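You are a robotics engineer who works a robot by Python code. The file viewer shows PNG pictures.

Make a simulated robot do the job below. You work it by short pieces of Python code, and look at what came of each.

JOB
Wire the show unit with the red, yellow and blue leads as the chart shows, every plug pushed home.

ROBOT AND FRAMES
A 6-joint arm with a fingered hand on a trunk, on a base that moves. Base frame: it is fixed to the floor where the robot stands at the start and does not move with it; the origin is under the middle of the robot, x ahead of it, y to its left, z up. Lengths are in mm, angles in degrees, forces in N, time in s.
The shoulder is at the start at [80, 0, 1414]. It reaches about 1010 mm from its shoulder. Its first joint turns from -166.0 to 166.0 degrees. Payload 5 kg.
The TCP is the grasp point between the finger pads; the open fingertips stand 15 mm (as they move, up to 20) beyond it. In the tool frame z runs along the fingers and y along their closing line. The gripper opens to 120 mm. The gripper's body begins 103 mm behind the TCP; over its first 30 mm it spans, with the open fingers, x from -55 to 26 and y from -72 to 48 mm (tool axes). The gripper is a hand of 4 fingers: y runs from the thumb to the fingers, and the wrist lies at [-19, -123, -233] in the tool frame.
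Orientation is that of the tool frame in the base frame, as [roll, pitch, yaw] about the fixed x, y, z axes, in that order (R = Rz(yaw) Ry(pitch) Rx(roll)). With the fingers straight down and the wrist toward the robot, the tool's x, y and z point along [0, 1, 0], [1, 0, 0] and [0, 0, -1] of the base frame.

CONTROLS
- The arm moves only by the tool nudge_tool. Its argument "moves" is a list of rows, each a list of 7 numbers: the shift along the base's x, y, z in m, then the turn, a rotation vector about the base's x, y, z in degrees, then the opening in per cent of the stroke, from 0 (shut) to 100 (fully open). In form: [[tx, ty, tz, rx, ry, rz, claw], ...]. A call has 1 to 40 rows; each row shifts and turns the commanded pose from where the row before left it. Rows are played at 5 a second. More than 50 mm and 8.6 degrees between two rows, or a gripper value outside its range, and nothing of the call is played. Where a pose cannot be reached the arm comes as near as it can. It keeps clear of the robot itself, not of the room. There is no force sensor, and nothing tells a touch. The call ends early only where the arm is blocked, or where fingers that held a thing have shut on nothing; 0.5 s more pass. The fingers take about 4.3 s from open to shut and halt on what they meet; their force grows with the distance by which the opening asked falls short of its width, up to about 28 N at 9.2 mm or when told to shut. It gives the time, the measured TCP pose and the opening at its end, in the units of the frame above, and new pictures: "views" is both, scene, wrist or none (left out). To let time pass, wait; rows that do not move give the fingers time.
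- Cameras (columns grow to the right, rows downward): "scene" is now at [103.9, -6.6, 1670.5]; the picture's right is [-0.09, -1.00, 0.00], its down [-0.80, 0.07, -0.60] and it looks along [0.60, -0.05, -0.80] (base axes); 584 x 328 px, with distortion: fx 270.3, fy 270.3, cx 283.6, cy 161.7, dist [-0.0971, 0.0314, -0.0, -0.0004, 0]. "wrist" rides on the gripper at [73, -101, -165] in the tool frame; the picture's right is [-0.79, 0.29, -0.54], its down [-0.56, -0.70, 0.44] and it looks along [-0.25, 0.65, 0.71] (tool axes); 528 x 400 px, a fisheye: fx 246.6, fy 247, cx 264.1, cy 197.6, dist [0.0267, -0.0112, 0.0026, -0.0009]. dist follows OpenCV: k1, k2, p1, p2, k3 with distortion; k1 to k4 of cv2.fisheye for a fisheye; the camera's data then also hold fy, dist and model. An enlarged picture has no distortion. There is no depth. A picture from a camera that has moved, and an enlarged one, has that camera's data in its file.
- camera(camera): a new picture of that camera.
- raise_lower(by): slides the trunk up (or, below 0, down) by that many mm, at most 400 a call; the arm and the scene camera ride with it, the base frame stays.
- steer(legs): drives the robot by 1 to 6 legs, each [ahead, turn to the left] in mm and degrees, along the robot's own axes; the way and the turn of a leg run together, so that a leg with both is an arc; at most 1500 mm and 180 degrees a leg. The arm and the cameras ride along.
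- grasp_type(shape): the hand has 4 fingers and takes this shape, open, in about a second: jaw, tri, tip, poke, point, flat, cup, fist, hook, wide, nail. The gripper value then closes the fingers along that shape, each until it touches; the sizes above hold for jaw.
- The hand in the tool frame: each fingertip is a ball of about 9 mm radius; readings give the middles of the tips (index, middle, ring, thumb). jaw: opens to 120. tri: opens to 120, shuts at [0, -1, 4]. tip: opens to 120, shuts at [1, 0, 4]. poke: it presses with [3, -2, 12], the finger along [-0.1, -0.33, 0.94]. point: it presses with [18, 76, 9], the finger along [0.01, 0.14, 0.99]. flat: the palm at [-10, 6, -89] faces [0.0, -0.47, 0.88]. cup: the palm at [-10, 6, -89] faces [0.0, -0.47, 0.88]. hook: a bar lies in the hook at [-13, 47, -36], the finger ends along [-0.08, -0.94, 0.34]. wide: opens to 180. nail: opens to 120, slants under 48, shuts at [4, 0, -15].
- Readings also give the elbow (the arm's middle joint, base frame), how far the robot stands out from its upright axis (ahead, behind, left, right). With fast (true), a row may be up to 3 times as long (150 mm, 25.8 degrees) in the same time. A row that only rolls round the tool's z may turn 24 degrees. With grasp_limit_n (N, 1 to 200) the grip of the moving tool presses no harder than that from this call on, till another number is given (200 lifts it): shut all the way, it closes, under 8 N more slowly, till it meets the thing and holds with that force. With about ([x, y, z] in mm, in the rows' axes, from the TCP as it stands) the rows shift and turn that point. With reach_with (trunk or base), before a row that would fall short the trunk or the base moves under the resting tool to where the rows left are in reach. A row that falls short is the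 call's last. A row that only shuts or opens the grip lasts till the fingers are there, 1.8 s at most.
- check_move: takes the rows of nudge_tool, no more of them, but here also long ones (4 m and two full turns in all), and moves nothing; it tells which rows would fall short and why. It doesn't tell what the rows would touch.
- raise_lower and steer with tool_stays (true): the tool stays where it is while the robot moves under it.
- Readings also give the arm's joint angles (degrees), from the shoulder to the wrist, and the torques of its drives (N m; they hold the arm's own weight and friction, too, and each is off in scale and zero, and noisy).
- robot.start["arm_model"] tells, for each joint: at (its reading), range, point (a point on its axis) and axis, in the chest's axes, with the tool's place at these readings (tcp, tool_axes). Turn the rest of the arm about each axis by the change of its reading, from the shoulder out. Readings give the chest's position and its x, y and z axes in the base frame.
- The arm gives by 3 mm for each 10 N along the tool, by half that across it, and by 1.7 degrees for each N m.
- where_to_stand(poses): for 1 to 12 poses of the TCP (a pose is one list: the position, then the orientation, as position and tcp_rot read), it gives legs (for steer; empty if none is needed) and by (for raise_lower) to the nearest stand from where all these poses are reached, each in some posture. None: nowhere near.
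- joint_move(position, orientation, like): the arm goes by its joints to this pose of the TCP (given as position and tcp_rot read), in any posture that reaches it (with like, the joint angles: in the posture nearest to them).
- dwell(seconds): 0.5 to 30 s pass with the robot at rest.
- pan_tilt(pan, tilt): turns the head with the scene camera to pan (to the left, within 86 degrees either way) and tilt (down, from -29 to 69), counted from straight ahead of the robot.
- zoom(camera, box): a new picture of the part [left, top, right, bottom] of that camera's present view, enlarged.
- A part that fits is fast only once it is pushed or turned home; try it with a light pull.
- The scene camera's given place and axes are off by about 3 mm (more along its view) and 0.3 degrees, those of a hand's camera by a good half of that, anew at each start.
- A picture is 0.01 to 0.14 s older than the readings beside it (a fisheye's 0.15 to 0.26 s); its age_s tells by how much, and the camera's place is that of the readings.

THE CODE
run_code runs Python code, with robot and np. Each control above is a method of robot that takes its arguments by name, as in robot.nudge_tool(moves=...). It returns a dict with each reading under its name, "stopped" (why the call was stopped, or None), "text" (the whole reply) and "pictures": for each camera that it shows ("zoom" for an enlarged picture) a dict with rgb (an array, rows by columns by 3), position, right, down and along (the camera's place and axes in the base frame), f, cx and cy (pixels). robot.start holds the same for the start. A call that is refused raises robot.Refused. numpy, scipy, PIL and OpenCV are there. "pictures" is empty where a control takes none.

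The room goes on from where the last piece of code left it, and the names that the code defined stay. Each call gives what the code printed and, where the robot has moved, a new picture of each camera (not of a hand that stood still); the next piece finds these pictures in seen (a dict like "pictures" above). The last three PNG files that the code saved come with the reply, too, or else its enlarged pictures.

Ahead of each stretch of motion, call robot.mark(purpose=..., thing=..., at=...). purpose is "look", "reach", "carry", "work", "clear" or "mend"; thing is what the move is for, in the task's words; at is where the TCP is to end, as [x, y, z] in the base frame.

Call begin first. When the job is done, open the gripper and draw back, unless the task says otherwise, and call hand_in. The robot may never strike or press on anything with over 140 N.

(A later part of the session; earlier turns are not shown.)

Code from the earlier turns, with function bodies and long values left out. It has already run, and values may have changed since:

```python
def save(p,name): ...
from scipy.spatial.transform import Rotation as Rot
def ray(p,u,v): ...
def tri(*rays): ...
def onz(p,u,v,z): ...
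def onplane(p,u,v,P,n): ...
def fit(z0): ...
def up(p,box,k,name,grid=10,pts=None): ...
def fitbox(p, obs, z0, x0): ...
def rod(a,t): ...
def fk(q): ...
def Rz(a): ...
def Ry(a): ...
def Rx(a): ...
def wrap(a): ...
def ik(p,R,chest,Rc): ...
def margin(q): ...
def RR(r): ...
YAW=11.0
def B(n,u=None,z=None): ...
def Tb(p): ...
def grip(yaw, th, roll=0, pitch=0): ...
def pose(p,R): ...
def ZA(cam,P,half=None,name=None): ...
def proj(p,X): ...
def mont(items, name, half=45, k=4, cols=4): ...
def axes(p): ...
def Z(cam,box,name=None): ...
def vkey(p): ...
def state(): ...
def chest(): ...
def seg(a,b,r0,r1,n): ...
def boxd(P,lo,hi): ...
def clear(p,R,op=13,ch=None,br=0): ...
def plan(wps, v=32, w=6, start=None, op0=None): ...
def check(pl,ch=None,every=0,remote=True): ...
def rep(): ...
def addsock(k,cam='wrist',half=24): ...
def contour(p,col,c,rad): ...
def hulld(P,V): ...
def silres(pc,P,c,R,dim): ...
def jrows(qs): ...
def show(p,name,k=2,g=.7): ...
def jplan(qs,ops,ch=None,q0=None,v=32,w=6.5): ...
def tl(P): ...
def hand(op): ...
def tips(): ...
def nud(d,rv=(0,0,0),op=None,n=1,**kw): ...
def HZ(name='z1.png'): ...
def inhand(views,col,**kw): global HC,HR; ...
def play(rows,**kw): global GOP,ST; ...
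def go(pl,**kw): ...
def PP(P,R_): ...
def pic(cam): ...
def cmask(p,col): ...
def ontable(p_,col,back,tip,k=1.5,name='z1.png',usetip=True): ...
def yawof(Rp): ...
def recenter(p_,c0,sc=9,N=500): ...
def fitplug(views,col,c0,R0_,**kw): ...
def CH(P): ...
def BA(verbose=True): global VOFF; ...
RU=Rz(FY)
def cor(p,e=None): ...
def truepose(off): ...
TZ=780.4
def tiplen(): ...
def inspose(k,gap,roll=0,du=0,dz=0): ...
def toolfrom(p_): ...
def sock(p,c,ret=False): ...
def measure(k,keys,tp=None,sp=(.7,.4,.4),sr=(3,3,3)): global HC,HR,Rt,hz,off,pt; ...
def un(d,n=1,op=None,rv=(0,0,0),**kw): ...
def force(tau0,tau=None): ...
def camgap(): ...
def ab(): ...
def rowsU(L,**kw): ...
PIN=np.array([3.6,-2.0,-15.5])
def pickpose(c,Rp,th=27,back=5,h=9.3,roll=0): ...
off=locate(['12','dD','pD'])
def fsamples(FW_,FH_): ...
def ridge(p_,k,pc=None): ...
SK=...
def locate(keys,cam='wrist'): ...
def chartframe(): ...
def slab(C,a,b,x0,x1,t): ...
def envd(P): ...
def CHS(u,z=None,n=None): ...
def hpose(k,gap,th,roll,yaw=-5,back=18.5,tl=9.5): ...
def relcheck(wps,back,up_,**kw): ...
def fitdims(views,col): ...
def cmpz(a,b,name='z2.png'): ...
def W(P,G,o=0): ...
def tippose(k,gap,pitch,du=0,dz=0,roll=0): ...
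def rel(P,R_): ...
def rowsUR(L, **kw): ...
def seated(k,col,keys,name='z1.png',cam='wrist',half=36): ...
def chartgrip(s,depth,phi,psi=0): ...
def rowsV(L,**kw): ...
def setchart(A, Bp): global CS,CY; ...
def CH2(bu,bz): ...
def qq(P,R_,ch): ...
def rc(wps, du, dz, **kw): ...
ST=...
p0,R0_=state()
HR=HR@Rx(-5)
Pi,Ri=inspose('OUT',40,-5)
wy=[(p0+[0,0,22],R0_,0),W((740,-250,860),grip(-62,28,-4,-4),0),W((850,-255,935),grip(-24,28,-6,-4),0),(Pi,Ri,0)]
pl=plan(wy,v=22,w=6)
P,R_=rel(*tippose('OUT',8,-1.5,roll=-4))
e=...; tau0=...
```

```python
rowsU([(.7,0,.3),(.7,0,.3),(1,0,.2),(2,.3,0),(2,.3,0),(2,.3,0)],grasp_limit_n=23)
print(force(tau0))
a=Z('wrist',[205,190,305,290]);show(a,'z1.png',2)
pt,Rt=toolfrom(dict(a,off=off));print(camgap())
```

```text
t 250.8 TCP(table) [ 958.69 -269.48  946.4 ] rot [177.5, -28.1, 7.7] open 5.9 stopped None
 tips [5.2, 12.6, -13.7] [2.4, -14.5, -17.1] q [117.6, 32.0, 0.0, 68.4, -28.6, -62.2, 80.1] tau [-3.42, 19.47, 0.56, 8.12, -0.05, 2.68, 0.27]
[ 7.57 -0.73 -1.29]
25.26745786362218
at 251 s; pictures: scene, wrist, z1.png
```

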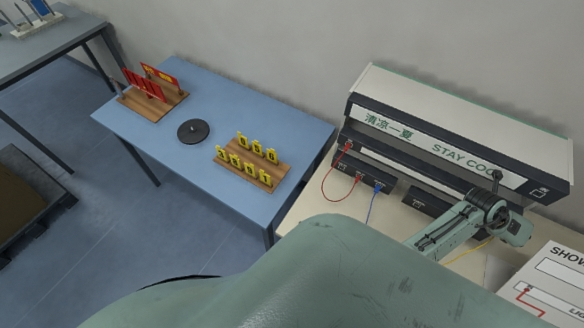

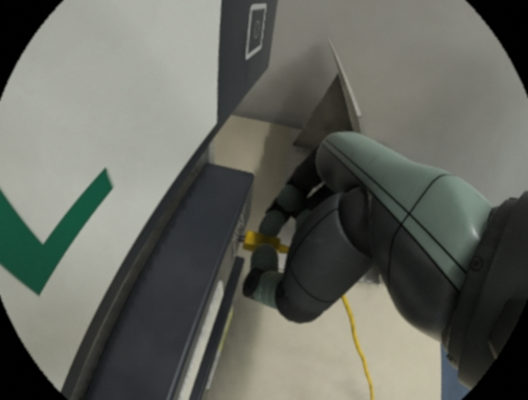

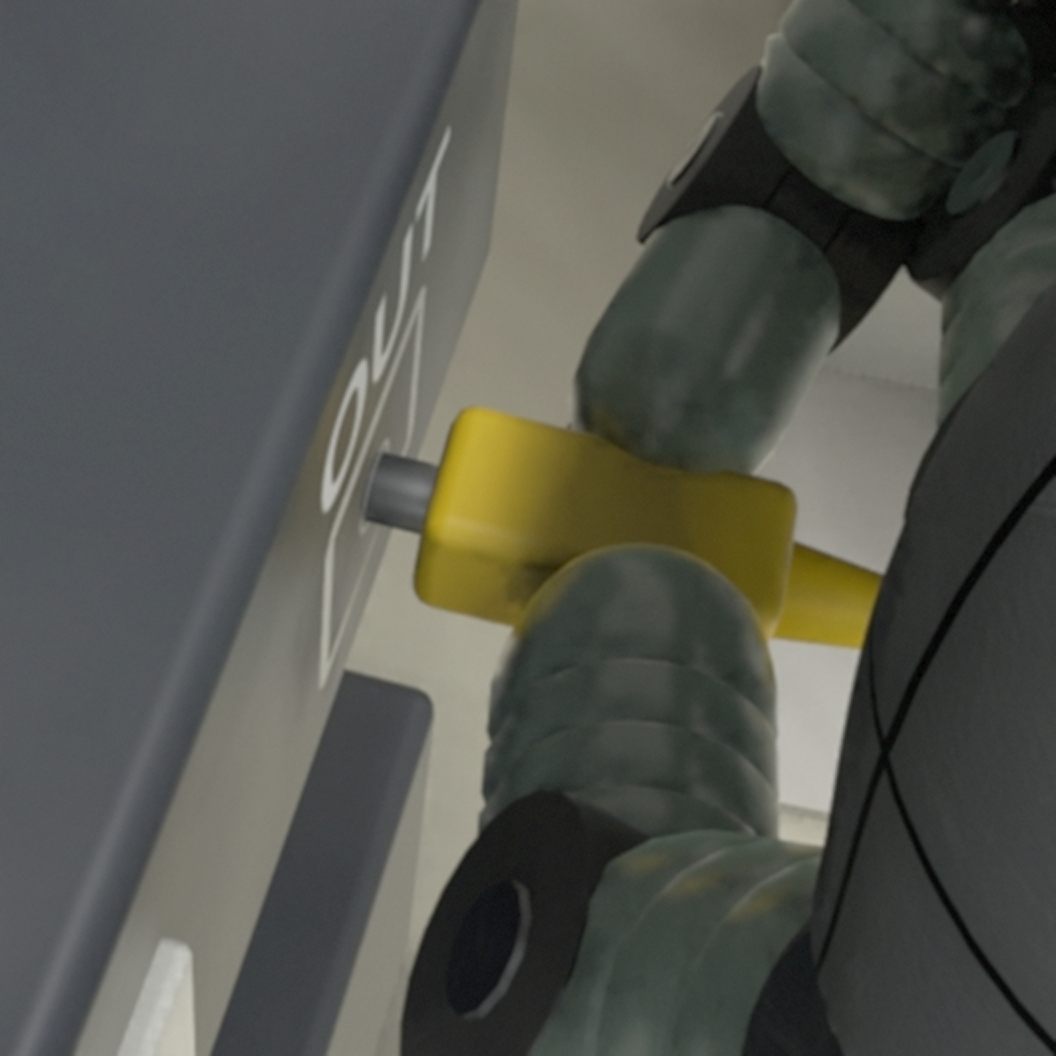

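```python
rowsUR([(3,.4,.2,.4),(3,.4,.1,.4),(3,.4,0,0),(2,.2,0,0),(1.5,0,0,0)])
print(force(tau0))
a=Z('wrist',[205,190,305,290]);show(a,'z1.png',2)
pt,Rt=toolfrom(dict(a,off=off));print(camgap())
```

```text
t 252.5 TCP(table) [ 969.01 -268.83  946.6 ] rot [177.4, -28.9, 7.5] open 7.0 stopped None
 tips [4.3, 11.2, -14.0] [2.6, -15.7, -17.3] q [117.1, 33.1, 0.0, 66.1, -29.3, -61.1, 81.7] tau [-6.44, 21.89, 0.46, 8.98, 0.68, 4.56, 0.54]
[18.33 -3.08 -3.59]
17.437356663369375
at 252 s; pictures: scene, wrist, z1.png
```

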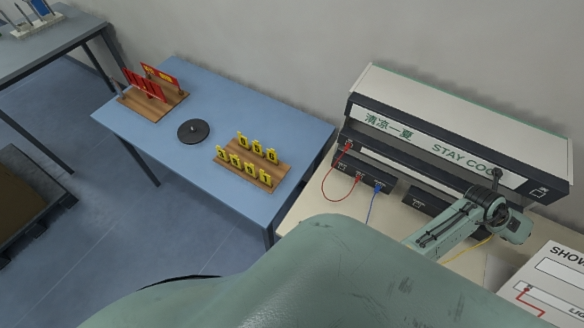

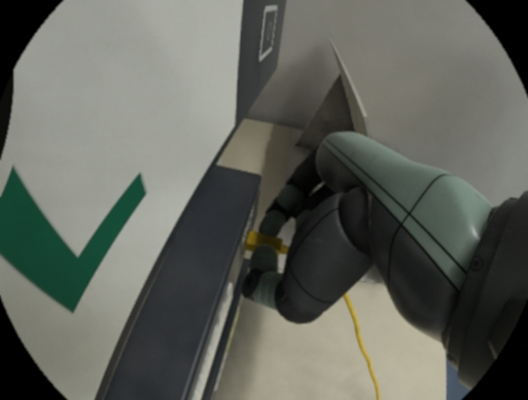

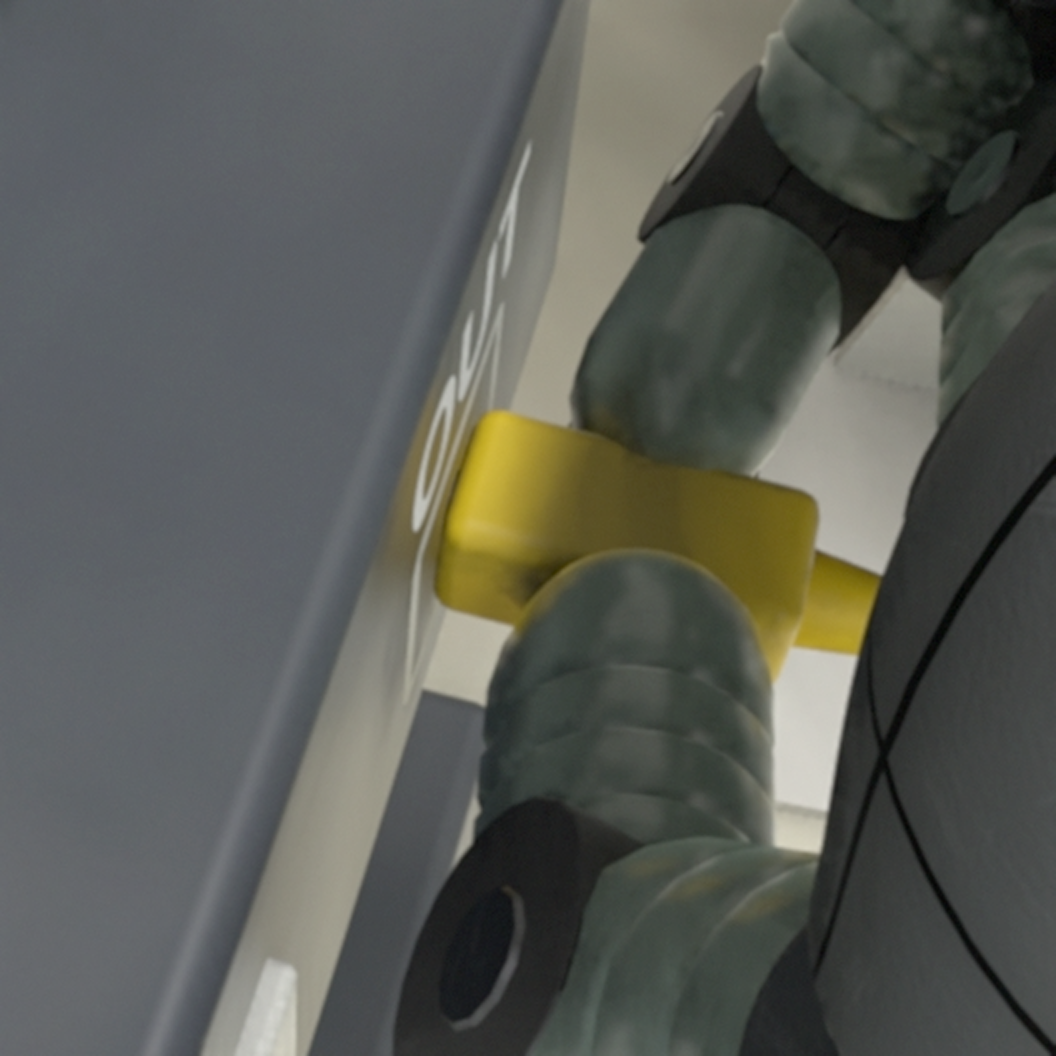

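```python
rowsU([(-3,0,0),(-3,0,0),(-3,0,0),(-2.5,0,0)]);print(force(tau0))
a=Z('wrist',[205,190,305,290]);show(a,'z1.png',2)
```

```text
t 253.7 TCP(table) [ 964.99 -268.56  946.5 ] rot [177.3, -28.9, 7.9] open 6.3 stopped None
 tips [4.3, 11.2, -14.0] [4.9, -16.0, -17.6] q [117.3, 32.2, 0.0, 67.8, -28.8, -61.5, 80.9] tau [-0.38, 16.73, 0.35, 7.22, -0.45, 0.98, -0.02]
[-1.09  1.25 -0.64]
at 254 s; pictures: scene, wrist, z1.png
```

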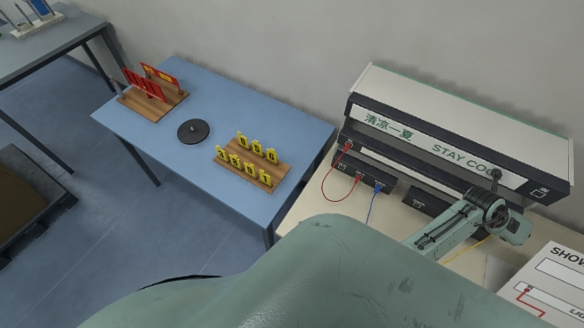

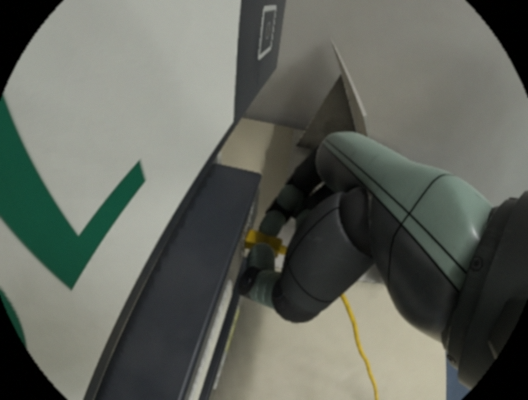

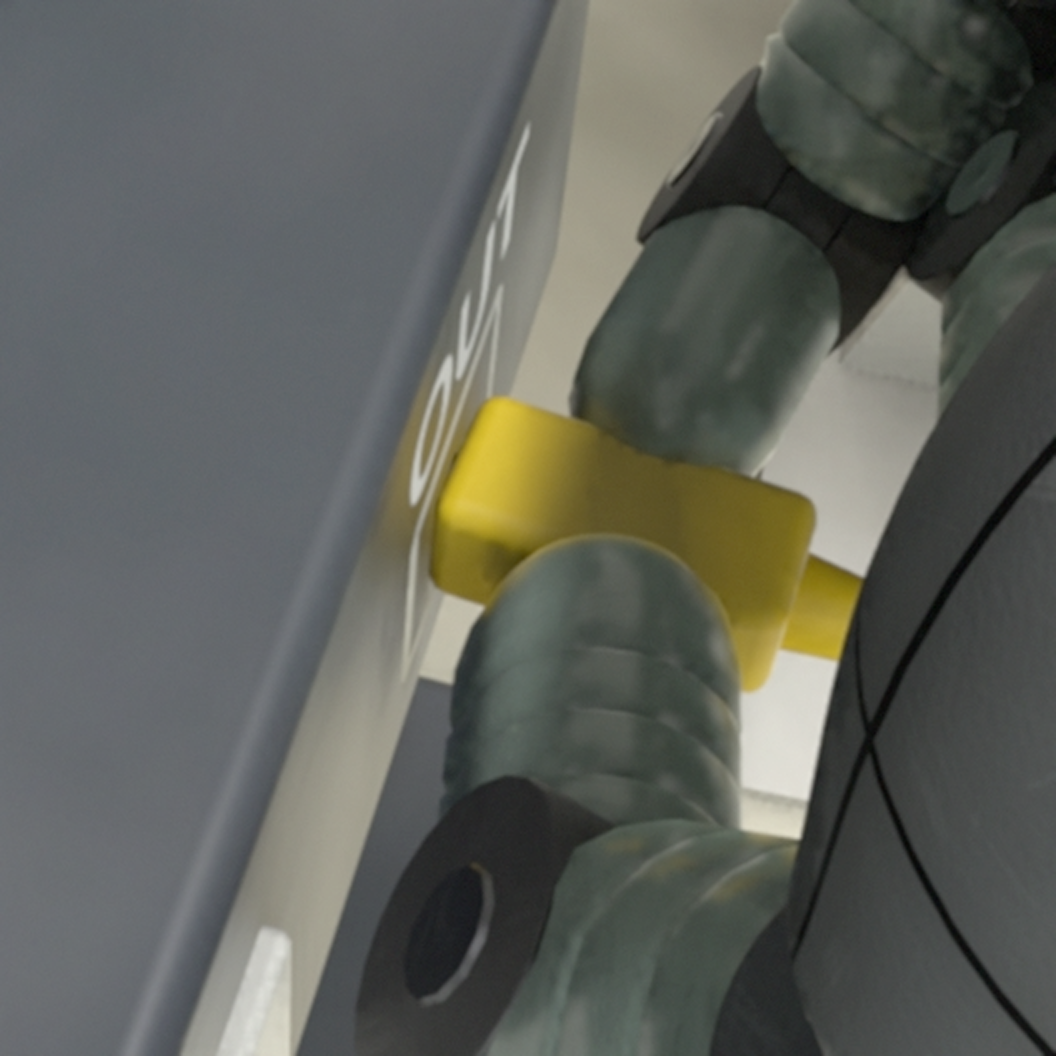

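```python
rowsU([(-1.3,-.7,0),(-1.2,-.6,0)]);print(force(tau0))
a=Z('wrist',[205,190,305,290]);show(a,'z1.png',2)
```

```text
t 254.6 TCP(table) [ 964.28 -268.53  946.1 ] rot [177.3, -28.8, 8.0] open 5.9 stopped None
 tips [4.3, 11.2, -14.0] [5.9, -16.1, -15.9] q [117.4, 32.0, 0.0, 68.3, -28.7, -61.6, 80.6] tau [1.88, 16.4, 0.35, 7.51, -0.98, 0.24, -0.07]
[-6.21  1.46  1.31]
at 255 s; pictures: scene, wrist, z1.png
```

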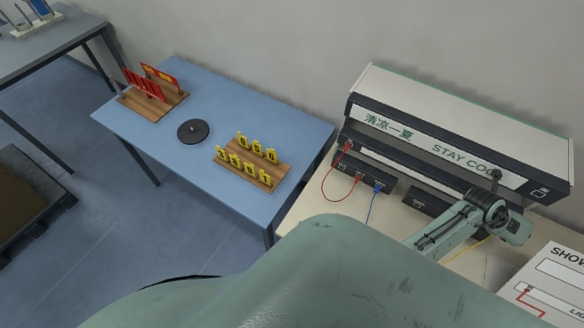

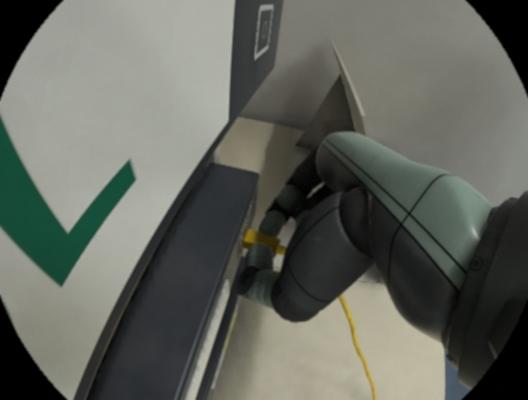

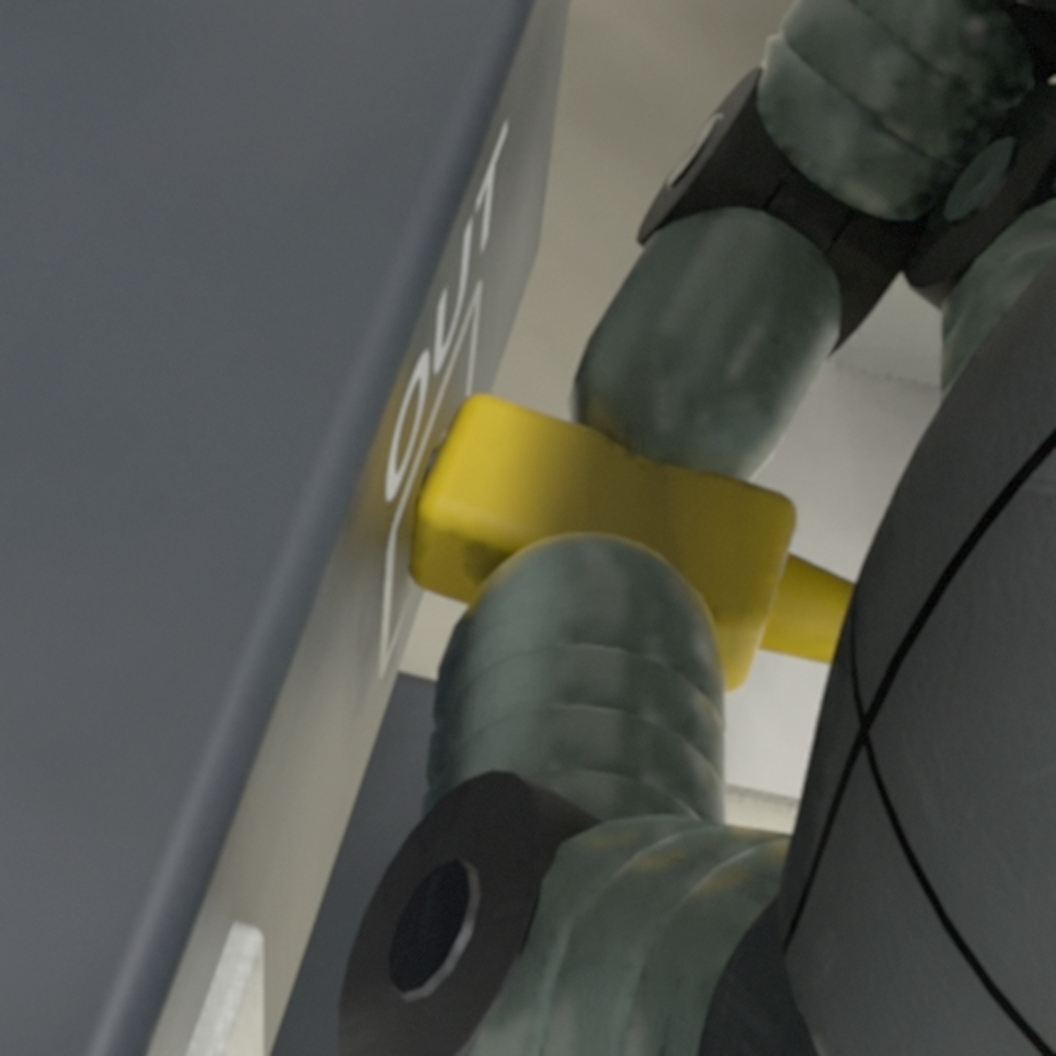

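```python
p0,R0_=state()
wr=[(p0+B(-2,0,12),R0_,22),(p0+B(-14,8,28),R0_,22),(p0+B(-42,48,42),grip(3,29,-2),20)]
robot.mark(purpose='clear',thing='yellow plug in the light bar OUT socket',at=wr[-1][0].tolist())
pl=plan(wr,v=14,w=4,op0=22);check(pl,remote=False)
play(np.vstack([[[*(RU@np.array([2.8,-.8,0])/1000),0,0,0,0],[0,0,0,0,0,0,22]],pl['rows']]))
a2_=ZA('wrist',SK['OUT']-RU[:,0]*10,30);show(a2_,'z1.png',2)
p=pic('wrist');show(p,'w.png',2)
```

```text
9 rows; joint margin 44.5 {'chart': (30.4, 'index', 3), 'unit': (5.4, 'tips', 0), 'table': (171.9, 'tips', 0), 'blue': (365.1, 'arm', 8), 'wall': (486.9, 'index', 0)}
t 258.3 TCP(table) [ 922.91 -220.86  987.3 ] rot [178.0, -29.1, 14.9] open 24.6 stopped None
 tips [3.9, 21.0, -15.5] [2.0, -23.8, -15.7] q [117.6, 23.5, 0.0, 89.7, -20.7, -70.6, 67.7] tau [0.42, 15.61, 0.93, 7.14, -0.45, 1.68, 0.07]
at 258 s; pictures: scene, wrist, z1.png, w.png
```

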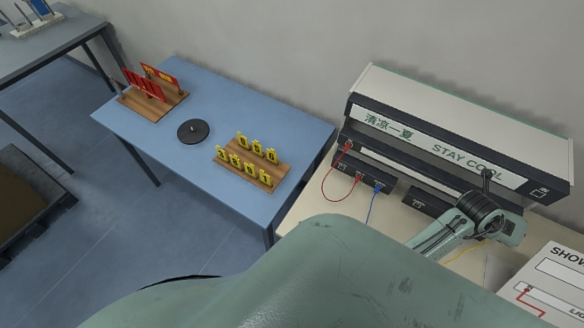

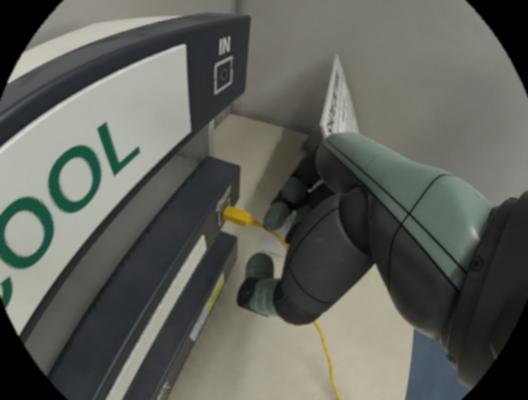

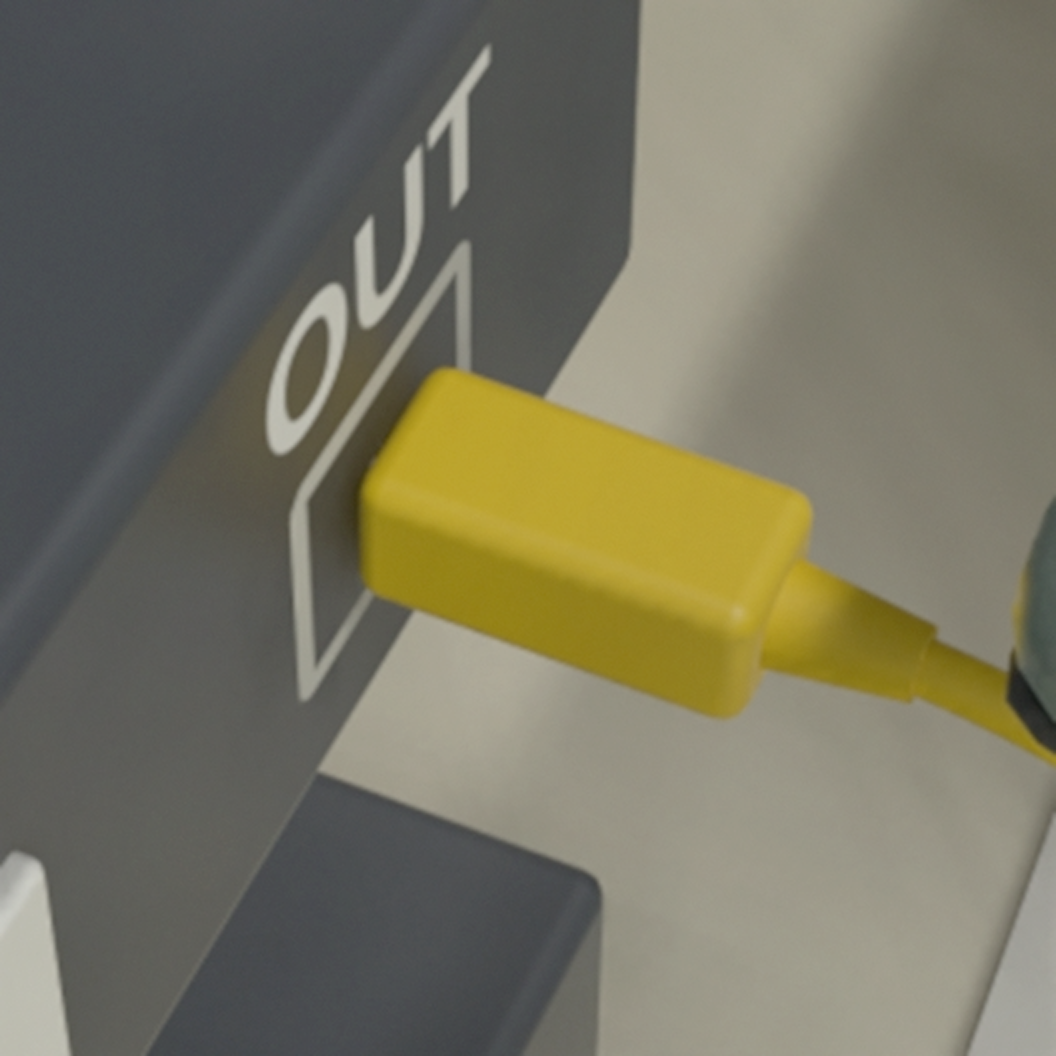

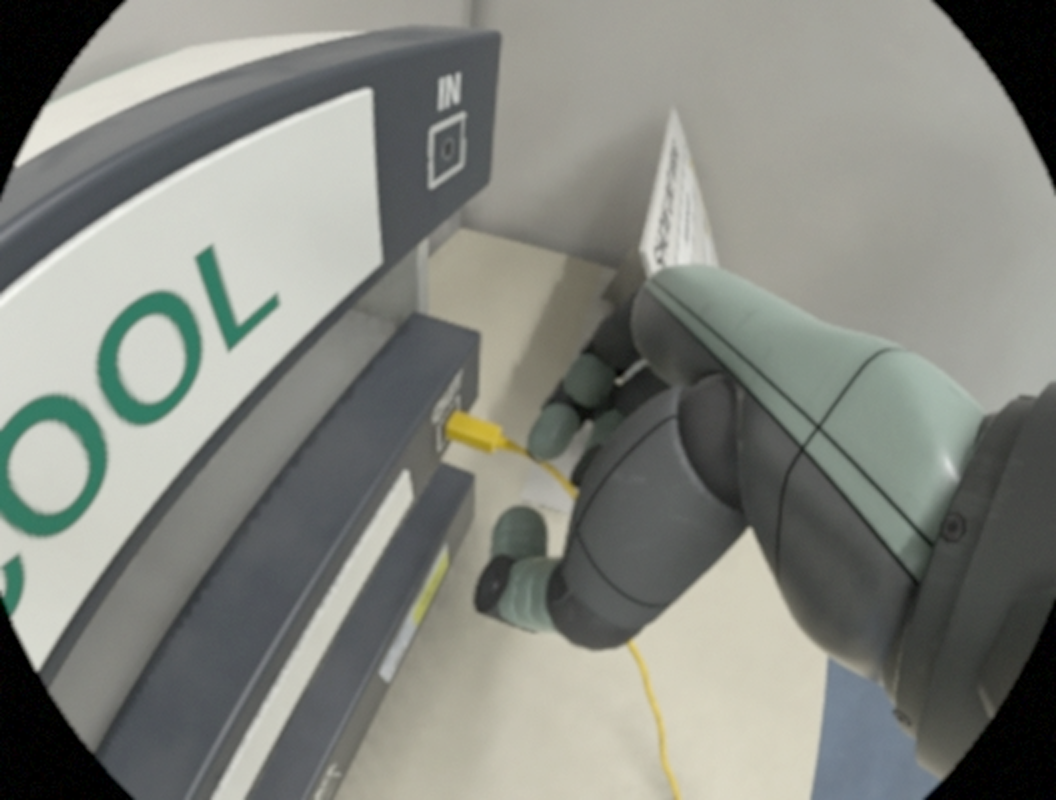

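```python
for q in[(316,322),(322,336),(328,355),(331,375),(338,398)]:
    print(q,Tb(onz(cor(p),*q,TZ+2)).round(),Tb(onz(cor(p),*q,TZ+30)).round())
cg=B(745,-5,TZ+6.3)
for bu in (69,0,-40,-70,-100):
    ch=CH2(bu,1440);P,R_=pickpose(cg,Rz(YAW+105),28.5);print(bu,[qq(P+[0,0,h],R_,ch) for h in(0,60)],qq(*hpose('hIN',-9,28,0),ch),qq(*hpose('hIN',80,28,0),ch),qq(*pickpose(B(715,260,TZ+6),Rz(YAW+90),28.5),ch))
```

```text
(316, 322) [ 821. -250.  782.] [ 827. -240.  810.]
(322, 336) [ 806. -230.  782.] [ 813. -222.  810.]
(328, 355) [ 789. -203.  782.] [ 797. -196.  810.]
(331, 375) [ 776. -173.  782.] [ 785. -169.  810.]
(338, 398) [ 756. -140.  782.] [ 766. -139.  810.]
69 [[132, 11, 73, 46, -83, -50], [132, 9, 85, 45, -90, -42]] [118, 39, 82, -25, -82, 72] [122, 29, 100, -21, -89, 65] [91, -16, 101, 29, -48, -1]
0 [[125, 4, 81, 45, -79, -44], [125, 3, 92, 44, -86, -36]] [112, 35, 89, -28, -88, 75] [115, 25, 107, -26, -94, 68] [77, -15, 100, 17, -42, 19]
-40 [[120, 1, 85, 45, -76, -40], [120, 0, 96, 44, -83, -32]] [108, 34, 92, -30, -91, 77] [111, 24, 110, -29, -96, 71] [69, -13, 99, 8, -41, 30]
-70 [[116, -1, 87, 44, -73, -36], [116, -2, 98, 43, -80, -29]] [105, 33, 94, -32, -93, 78] [108, 23, 112, -31, -98, 73] [63, -11, 97, 2, -40, 39]
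-100 [[112, -3, 89, 44, -70, -33], [112, -4, 100, 42, -77, -26]] [102, 32, 96, -34, -94, 80] [104, 22, 113, -33, -100, 74] [58, -9, 95, -3, -41, 46]
at 258 s; pictures: none, as the robot has not moved
```

```python
cg=B(715,-50,TZ+6.3);pg,G=pickpose(cg,Rz(YAW+110),28.5)
robot.mark(purpose='reach',thing='yellow lead, free plug',at=pg.tolist())
ST=robot.steer(legs=[[-200,0]],tool_stays=True);rep();print(Tb(chest()[0]),chest()[1][:,0])
wy=[W((850,-170,985),grip(25,29),20),W((770,-100,900),grip(72,29),20)]
go(plan(wy,v=30,w=7.5))
p=pic('wrist');show(p,'w.png',2)
```

```text
t 262.6 TCP(table) [ 924.1  -218.44  987.7 ] rot [178.0, -29.0, 14.9] open 24.6 stopped None
 tips [3.9, 21.0, -15.5] [2.0, -23.8, -15.7] q [95.4, 15.8, 0.0, 101.4, -34.0, -83.4, 84.1] tau [0.26, 12.6, 0.56, 7.22, -0.69, 1.31, 0.04]
[ 320.91 -127.78 1437.5 ] [-0.18  0.98  0.  ]
14 rows; joint margin 26.8 {'chart': (62.6, 'index', 0), 'unit': (52.4, 'index', 0), 'table': (106.9, 'tips', 13), 'blue': (466.1, 'arm', 0), 'wall': (538.2, 'index', 0)}
t 265.9 TCP(table) [773.13 -96.29 884.9 ] rot [179.7, -28.9, 83.1] open 24.6 stopped None
 tips [3.9, 21.0, -15.5] [2.0, -23.8, -15.7] q [114.0, -7.5, 0.0, 112.4, 29.2, -69.0, 1.5] tau [0.51, 6.72, 0.51, 7.43, 0.83, 1.24, 0.08]
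at 266 s; pictures: scene, wrist, w.png
```

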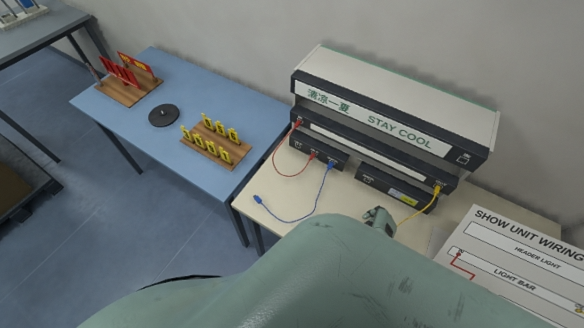

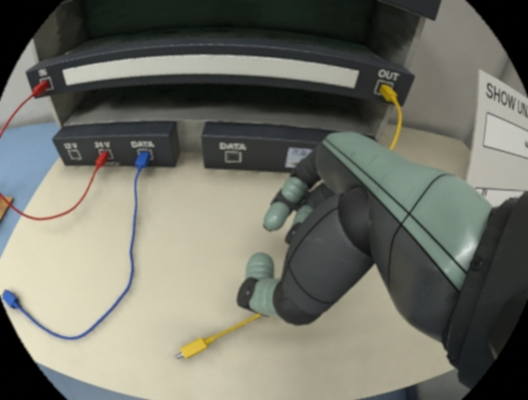

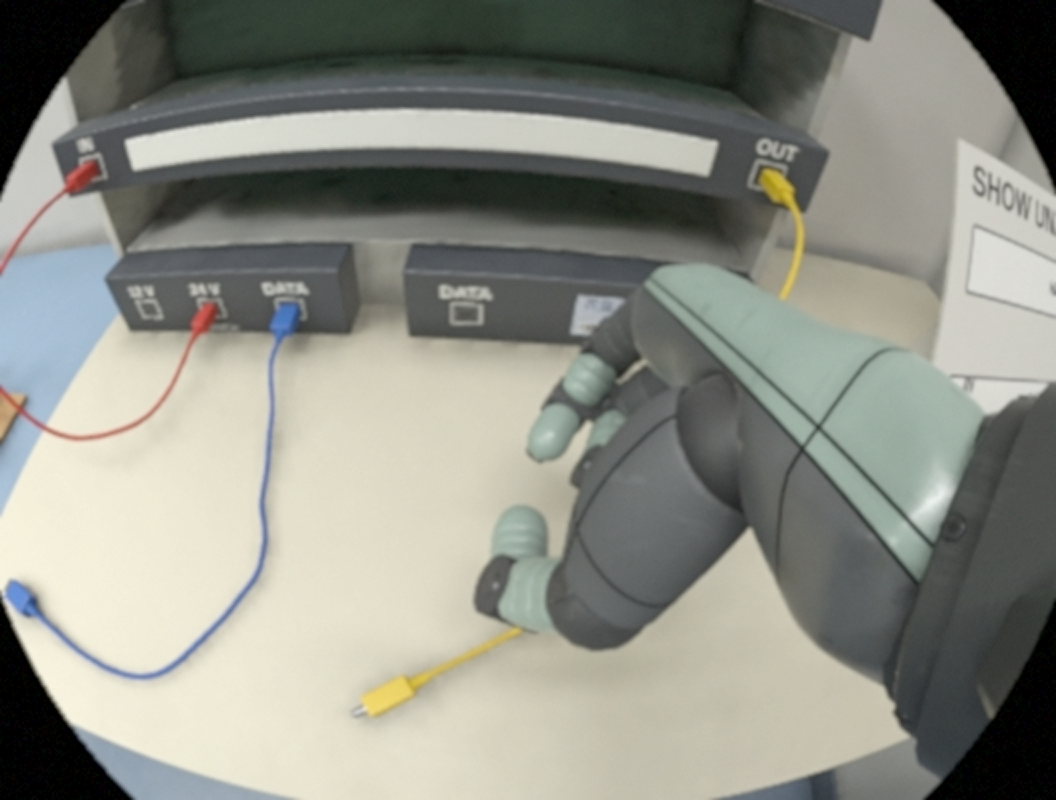

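```python
b_=onz(cor(p),206,343,TZ+6.3);t_=onz(cor(p),176,357,TZ+6.3);d=(t_-b_)/np.linalg.norm(t_-b_)
cg=b_+d*13.8;Rg=Rz(np.degrees(np.arctan2(d[1],d[0])))
a=ZA('wrist',cg,34)
cY1,RY1,_=fitplug([(a,None)],'y',cg,Rg,sp=(4,4,.5),sr=(2,1.5,8),name='z2.png')
pg,G=pickpose(cY1,RY1,28.5,back=6)
print(qq(pg,G,chest()))
robot.mark(purpose='reach',thing='yellow lead, free plug',at=pg.tolist())
if go(plan([(pg+[0,0,22],G,20)],v=22,w=7)):
    a=ZA('wrist',cY1,40)
    cY1,RY1,_=fitplug([(a,None)],'y',np.r_[cY1[:2],TZ+6.4],RY1,sp=(4,4,.5),sr=(2,1.5,8))
```

```text
d [ 0.05 -0.54 -0.14 -3.55 -0.13  2.08] sd [0.09 0.1  0.45 0.44 0.94 0.21] dim [27.6  12.81 11.8   2.08  9.2 ] shift [-0. -0.] cost 17.1
centre [703.54 -34.01 786.56] tip [690.91 -14.8  786.58] roll,pitch,yaw [ -3.55  -0.07 123.34]
[115, 0, 86, 46, -85, -49]
11 rows; joint margin 27.4 {'chart': (163.5, 'palm', 0), 'unit': (145.7, 'index', 0), 'table': (18.6, 'tips', 10), 'blue': (406.4, 'index', 10), 'wall': (556.8, 'wrist', 7)}
t 268.6 TCP(table) [704.52 -36.3  796.8 ] rot [-179.7, -28.5, 130.0] open 24.6 stopped None
 tips [3.9, 21.0, -15.5] [2.0, -23.8, -15.7] q [114.6, -0.5, 0.0, 90.5, 45.2, -87.7, -45.4] tau [0.57, 7.84, 0.65, 6.95, 1.27, 0.08, 0.19]
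d [ 0.88 -0.46  0.7   2.93  0.65 -0.63] sd [0.08 0.2  0.4  1.32 0.9  0.51] dim [27.6  12.81 11.8   2.08  9.2 ] shift [-0.  0.] cost 44.5
centre [703.4  -33.05 787.53] tip [690.99 -13.7  787.3 ] roll,pitch,yaw [ -0.63   0.56 122.68]
at 269 s; pictures: scene, wrist, z2.png, z1.png
```

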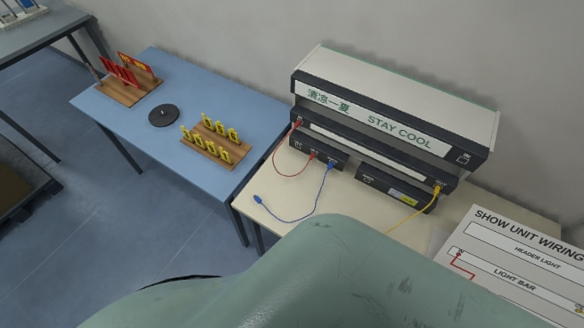

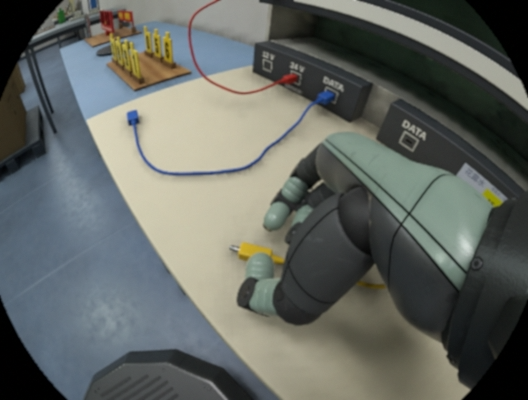

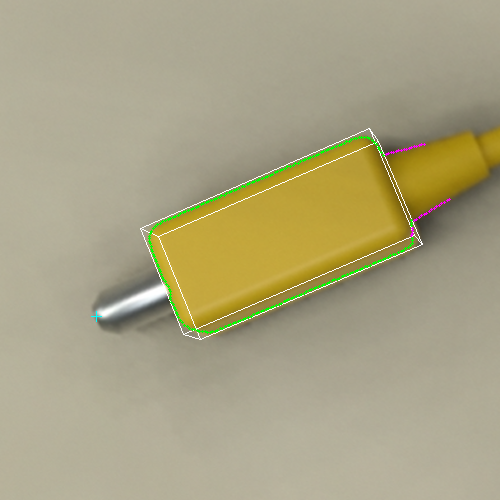

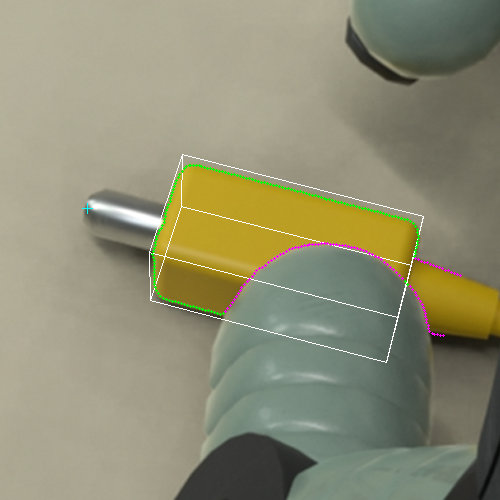

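```python
pg,G=pickpose(cY1,RY1,28.5,back=5.5)
robot.mark(purpose='reach',thing='yellow lead, free plug',at=pg.tolist())
tau0=np.array(ST['joint torques'])
go(plan([(pg-[0,0,.5],G,20)],v=9,w=3));print(force(tau0))
a=HZ('z2.png');pt,Rt=toolfrom(a)
c,Rp,_=fitplug([(a,None)],'y',np.r_[cY1[:2],TZ+6.4],RY1,sp=(2,2,.4),sr=(2,1.5,4));print('pinch-centre',((pt+Rt@PIN-c)@Rp).round(1))
```

```text
5 rows; joint margin 27.5 {'chart': (176.8, 'wrist', 4), 'unit': (191.1, 'curl', 4), 'table': (-3.9, 'tips', 4), 'blue': (405.7, 'index', 4), 'wall': (559.1, 'wrist', 0)}
t 269.8 TCP(table) [707.38 -32.06 775.4 ] rot [-179.6, -28.6, 129.8] open 24.7 stopped None
 tips [3.9, 21.0, -15.5] [2.6, -22.6, -15.5] q [114.0, 0.0, 0.0, 86.3, 45.3, -84.7, -47.6] tau [-0.48, 7.6, 0.42, 6.04, 0.89, 0.46, 0.01]
[ 1.84  1.45 -4.27]
d [ 0.29 -1.29  0.23  0.74  0.3  -0.08] sd [0.07 0.19 0.31 1.33 0.86 0.55] dim [27.6  12.81 11.8   2.08  9.2 ] shift [-0.  0.] cost 34.1
centre [704.33 -32.11 787.04] tip [691.94 -12.74 786.69] roll,pitch,yaw [  0.11   0.86 122.61]
pinch-centre [-5.1 -1.5  3.8]
at 270 s; pictures: scene, wrist, z2.png, z1.png
```

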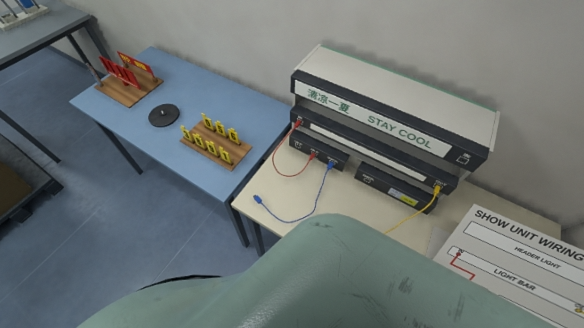

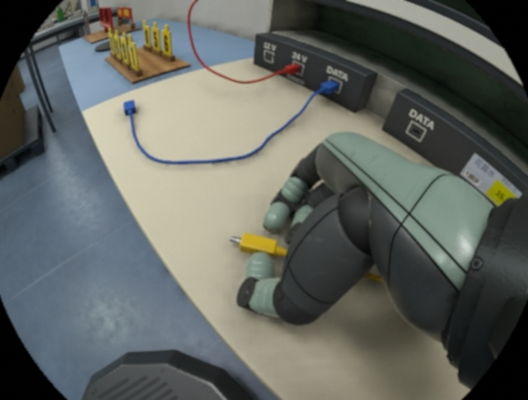

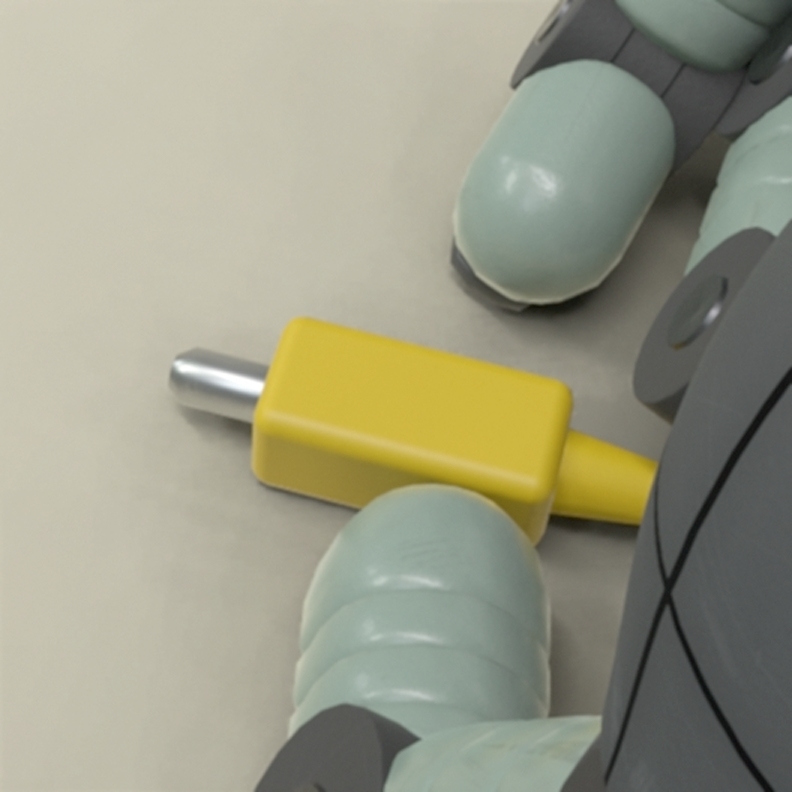

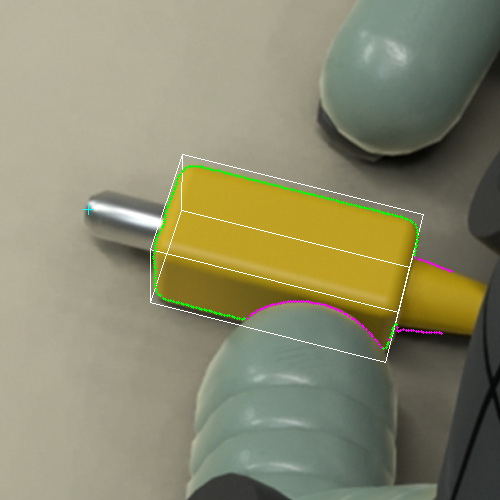

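```python
play([[0,0,-.0012,0,0,0,20],[0,0,0,0,0,0,0],[0,0,0,0,0,0,0]],grasp_limit_n=6);print(force(tau0))
hy0=a=HZ('z2.png');pt,Rt=toolfrom(a)
c,Rp,_=fitplug([(a,None)],'y',np.r_[c[:2],TZ+6.4],Rp,sp=(2,2,.4),sr=(2,2,5));print('pinch-centre',((pt+Rt@PIN-c)@Rp).round(1))
HC=Rt.T@(c-pt);HR=Rt.T@Rp;print(HC,HR[:,0])
p0,R0_=state()
Pi,Ri=inspose('hIN',40,0)
wy=[(p0+B(5,-8,22),R0_,0),W((760,-85,880),grip(92,28,0,-10),0),W((830,-170,1010),grip(45,28,0,-14),0),W((880,-245,1090),grip(10,28,0,-5),0),(Pi,Ri,0)]
pl=plan(wy,v=26,w=6.5);check(pl,every=4)
```

```text
t 271.6 TCP(table) [708.76 -33.35 774.6 ] rot [-179.7, -28.4, 129.8] open 8.9 stopped None
 tips [4.2, 11.7, -15.2] [3.5, -16.4, -16.9] q [114.0, 0.1, 0.0, 86.1, 45.4, -84.5, -47.8] tau [-0.21, 6.91, 0.75, 5.83, 0.77, 0.06, 0.01]
[-0.02  0.86 -3.54]
d [-1.15 -0.45  0.57  1.94  0.23  4.59] sd [0.09 0.22 0.34 1.57 0.97 0.67] dim [27.6  12.81 11.8   2.08  9.2 ] shift [-0.  0.] cost 46.2
centre [705.32 -32.83 787.39] tip [691.41 -14.52 786.99] roll,pitch,yaw [  2.12   1.   127.2 ]
pinch-centre [-6.   0.4  2.4]
[  7.63  -2.52 -10.45] [ 0.86 -0.15  0.49]
0 [710. -36. 783.] [114.   0.  87.  45. -86. -47.] (175.0, 'wrist') (186.4, 'curl')
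4 [738. -61. 836.] [118.   1.  93.  47. -87. -35.] (178.0, 'wrist') (168.3, 'curl')
8 [771. -87. 881.] [121.  -1. 101.  48. -79. -15.] (154.0, 'palm') (142.4, 'index')
12 [ 802. -120.  934.] [121.  -3. 110.  41. -71.   5.] (128.7, 'palm') (123.9, 'index')
16 [ 830. -157.  985.] [117.  -3. 119.  25. -67.  29.] (112.8, 'curl') (110.7, 'index')
20 [ 856. -199. 1032.] [111.   3. 123.   3. -75.  51.] (88.3, 'index') (99.3, 'index')
24 [ 882. -242. 1072.] [104.  13. 120. -19. -88.  67.] (74.8, 'index') (85.0, 'index')
28 [ 910. -269. 1092.] [ 99.  24. 108. -38. -98.  81.] (71.3, 'index') (58.7, 'tips')
29 [ 913. -271. 1093.] [ 98.  25. 107. -39. -99.  82.] (71.4, 'index') (55.2, 'tips')
30 rows; joint margin 16.4 {'chart': (71.2, 'index', 27), 'unit': (55.2, 'tips', 29), 'table': (5.3, 'tips', 0), 'blue': (409.9, 'index', 0), 'wall': (488.5, 'index', 29)}
every row is in reach
fingertips at the last pose, as now bent (base frame): [[944.0, -102.0, 1107.0], [905.0, -86.0, 1140.0], [882.0, -83.0, 1136.0], [941.0, -74.0, 1107.0]]
at 272 s; pictures: scene, wrist, z2.png, z1.png
```

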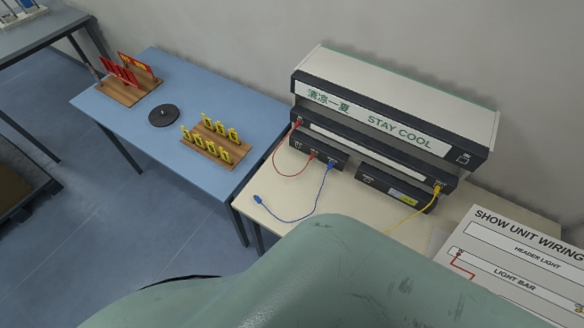

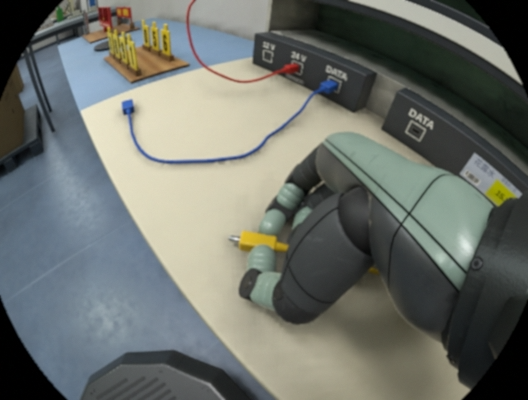

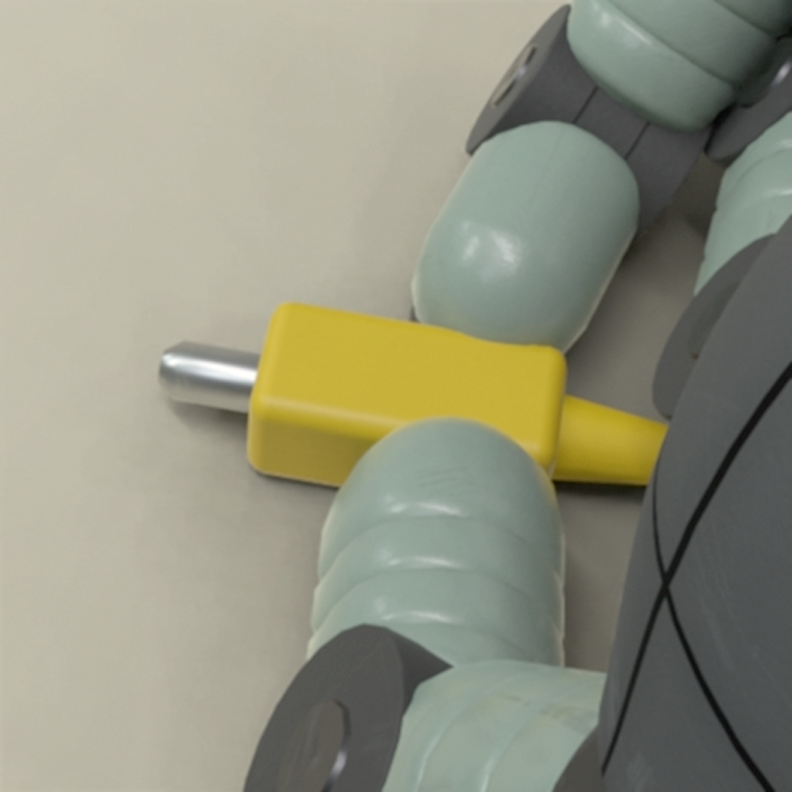

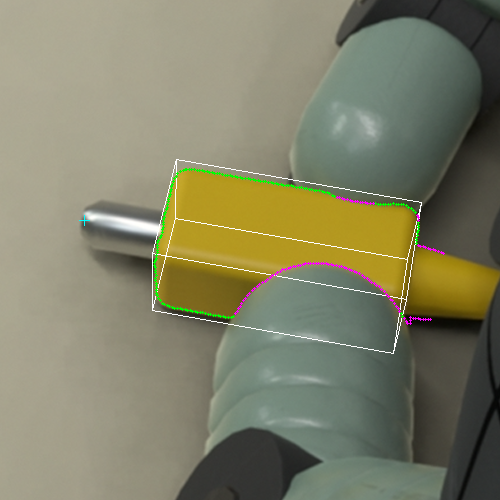

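```python
HR=HR@Rz(-4)@Ry(-4)
Pi,Ri=inspose('hIN',35,0);wy[-1]=(Pi,Ri,0)
robot.mark(purpose='carry',thing='yellow lead to the header IN socket',at=Pi.tolist())
if go(plan(wy,v=26,w=6.5)):
    e=measure('hIN',['hIN','OUT'],sp=(1.5,.6,1.),sr=(4,10,4))
    p=pic('scene');show(p,'s.png',2)
```

```text
29 rows; joint margin 15.3 {'chart': (70.7, 'index', 26), 'unit': (51.1, 'tips', 28), 'table': (5.5, 'tips', 0), 'blue': (410.0, 'index', 0), 'wall': (486.9, 'index', 28)}
t 277.7 TCP(table) [ 917.17 -268.74 1090.7 ] rot [177.4, -26.1, 7.0] open 7.2 stopped None
 tips [5.2, 12.1, -13.9] [4.0, -16.8, -17.7] q [98.7, 25.9, 0.0, 105.6, -37.7, -99.3, 76.8] tau [-0.11, 14.71, 0.39, 6.5, -0.83, 1.52, 0.08]
[('hIN', 61, 0.04), ('OUT', 49, 0.11)] view off [ 1.77 -0.02  0.49 -0.33 -0.34 -0.04] sd [0.27 0.15 0.38]
d [ 0.49 -0.08 -0.54 -1.17  1.19  1.71] sd [0.08 0.27 0.41 2.07 1.09 0.75] dim [27.6  12.81 11.8   2.08  9.2 ] shift [ 0. -0.] cost 44.0
centre [ 918.47 -265.79 1101.55] tip [ 941.46 -265.35 1101.23] roll,pitch,yaw [-1.21  0.79  1.1 ]
HC [ 7.84 -2.5  -9.74] [ 0.89 -0.1   0.45]
TIP-SOCKET (n,u,z) [-36.67   3.29  -4.2 ] rpy [-1.21  0.79  1.96]
at 278 s; pictures: scene, wrist, z2.png, z1.png, s.png
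```

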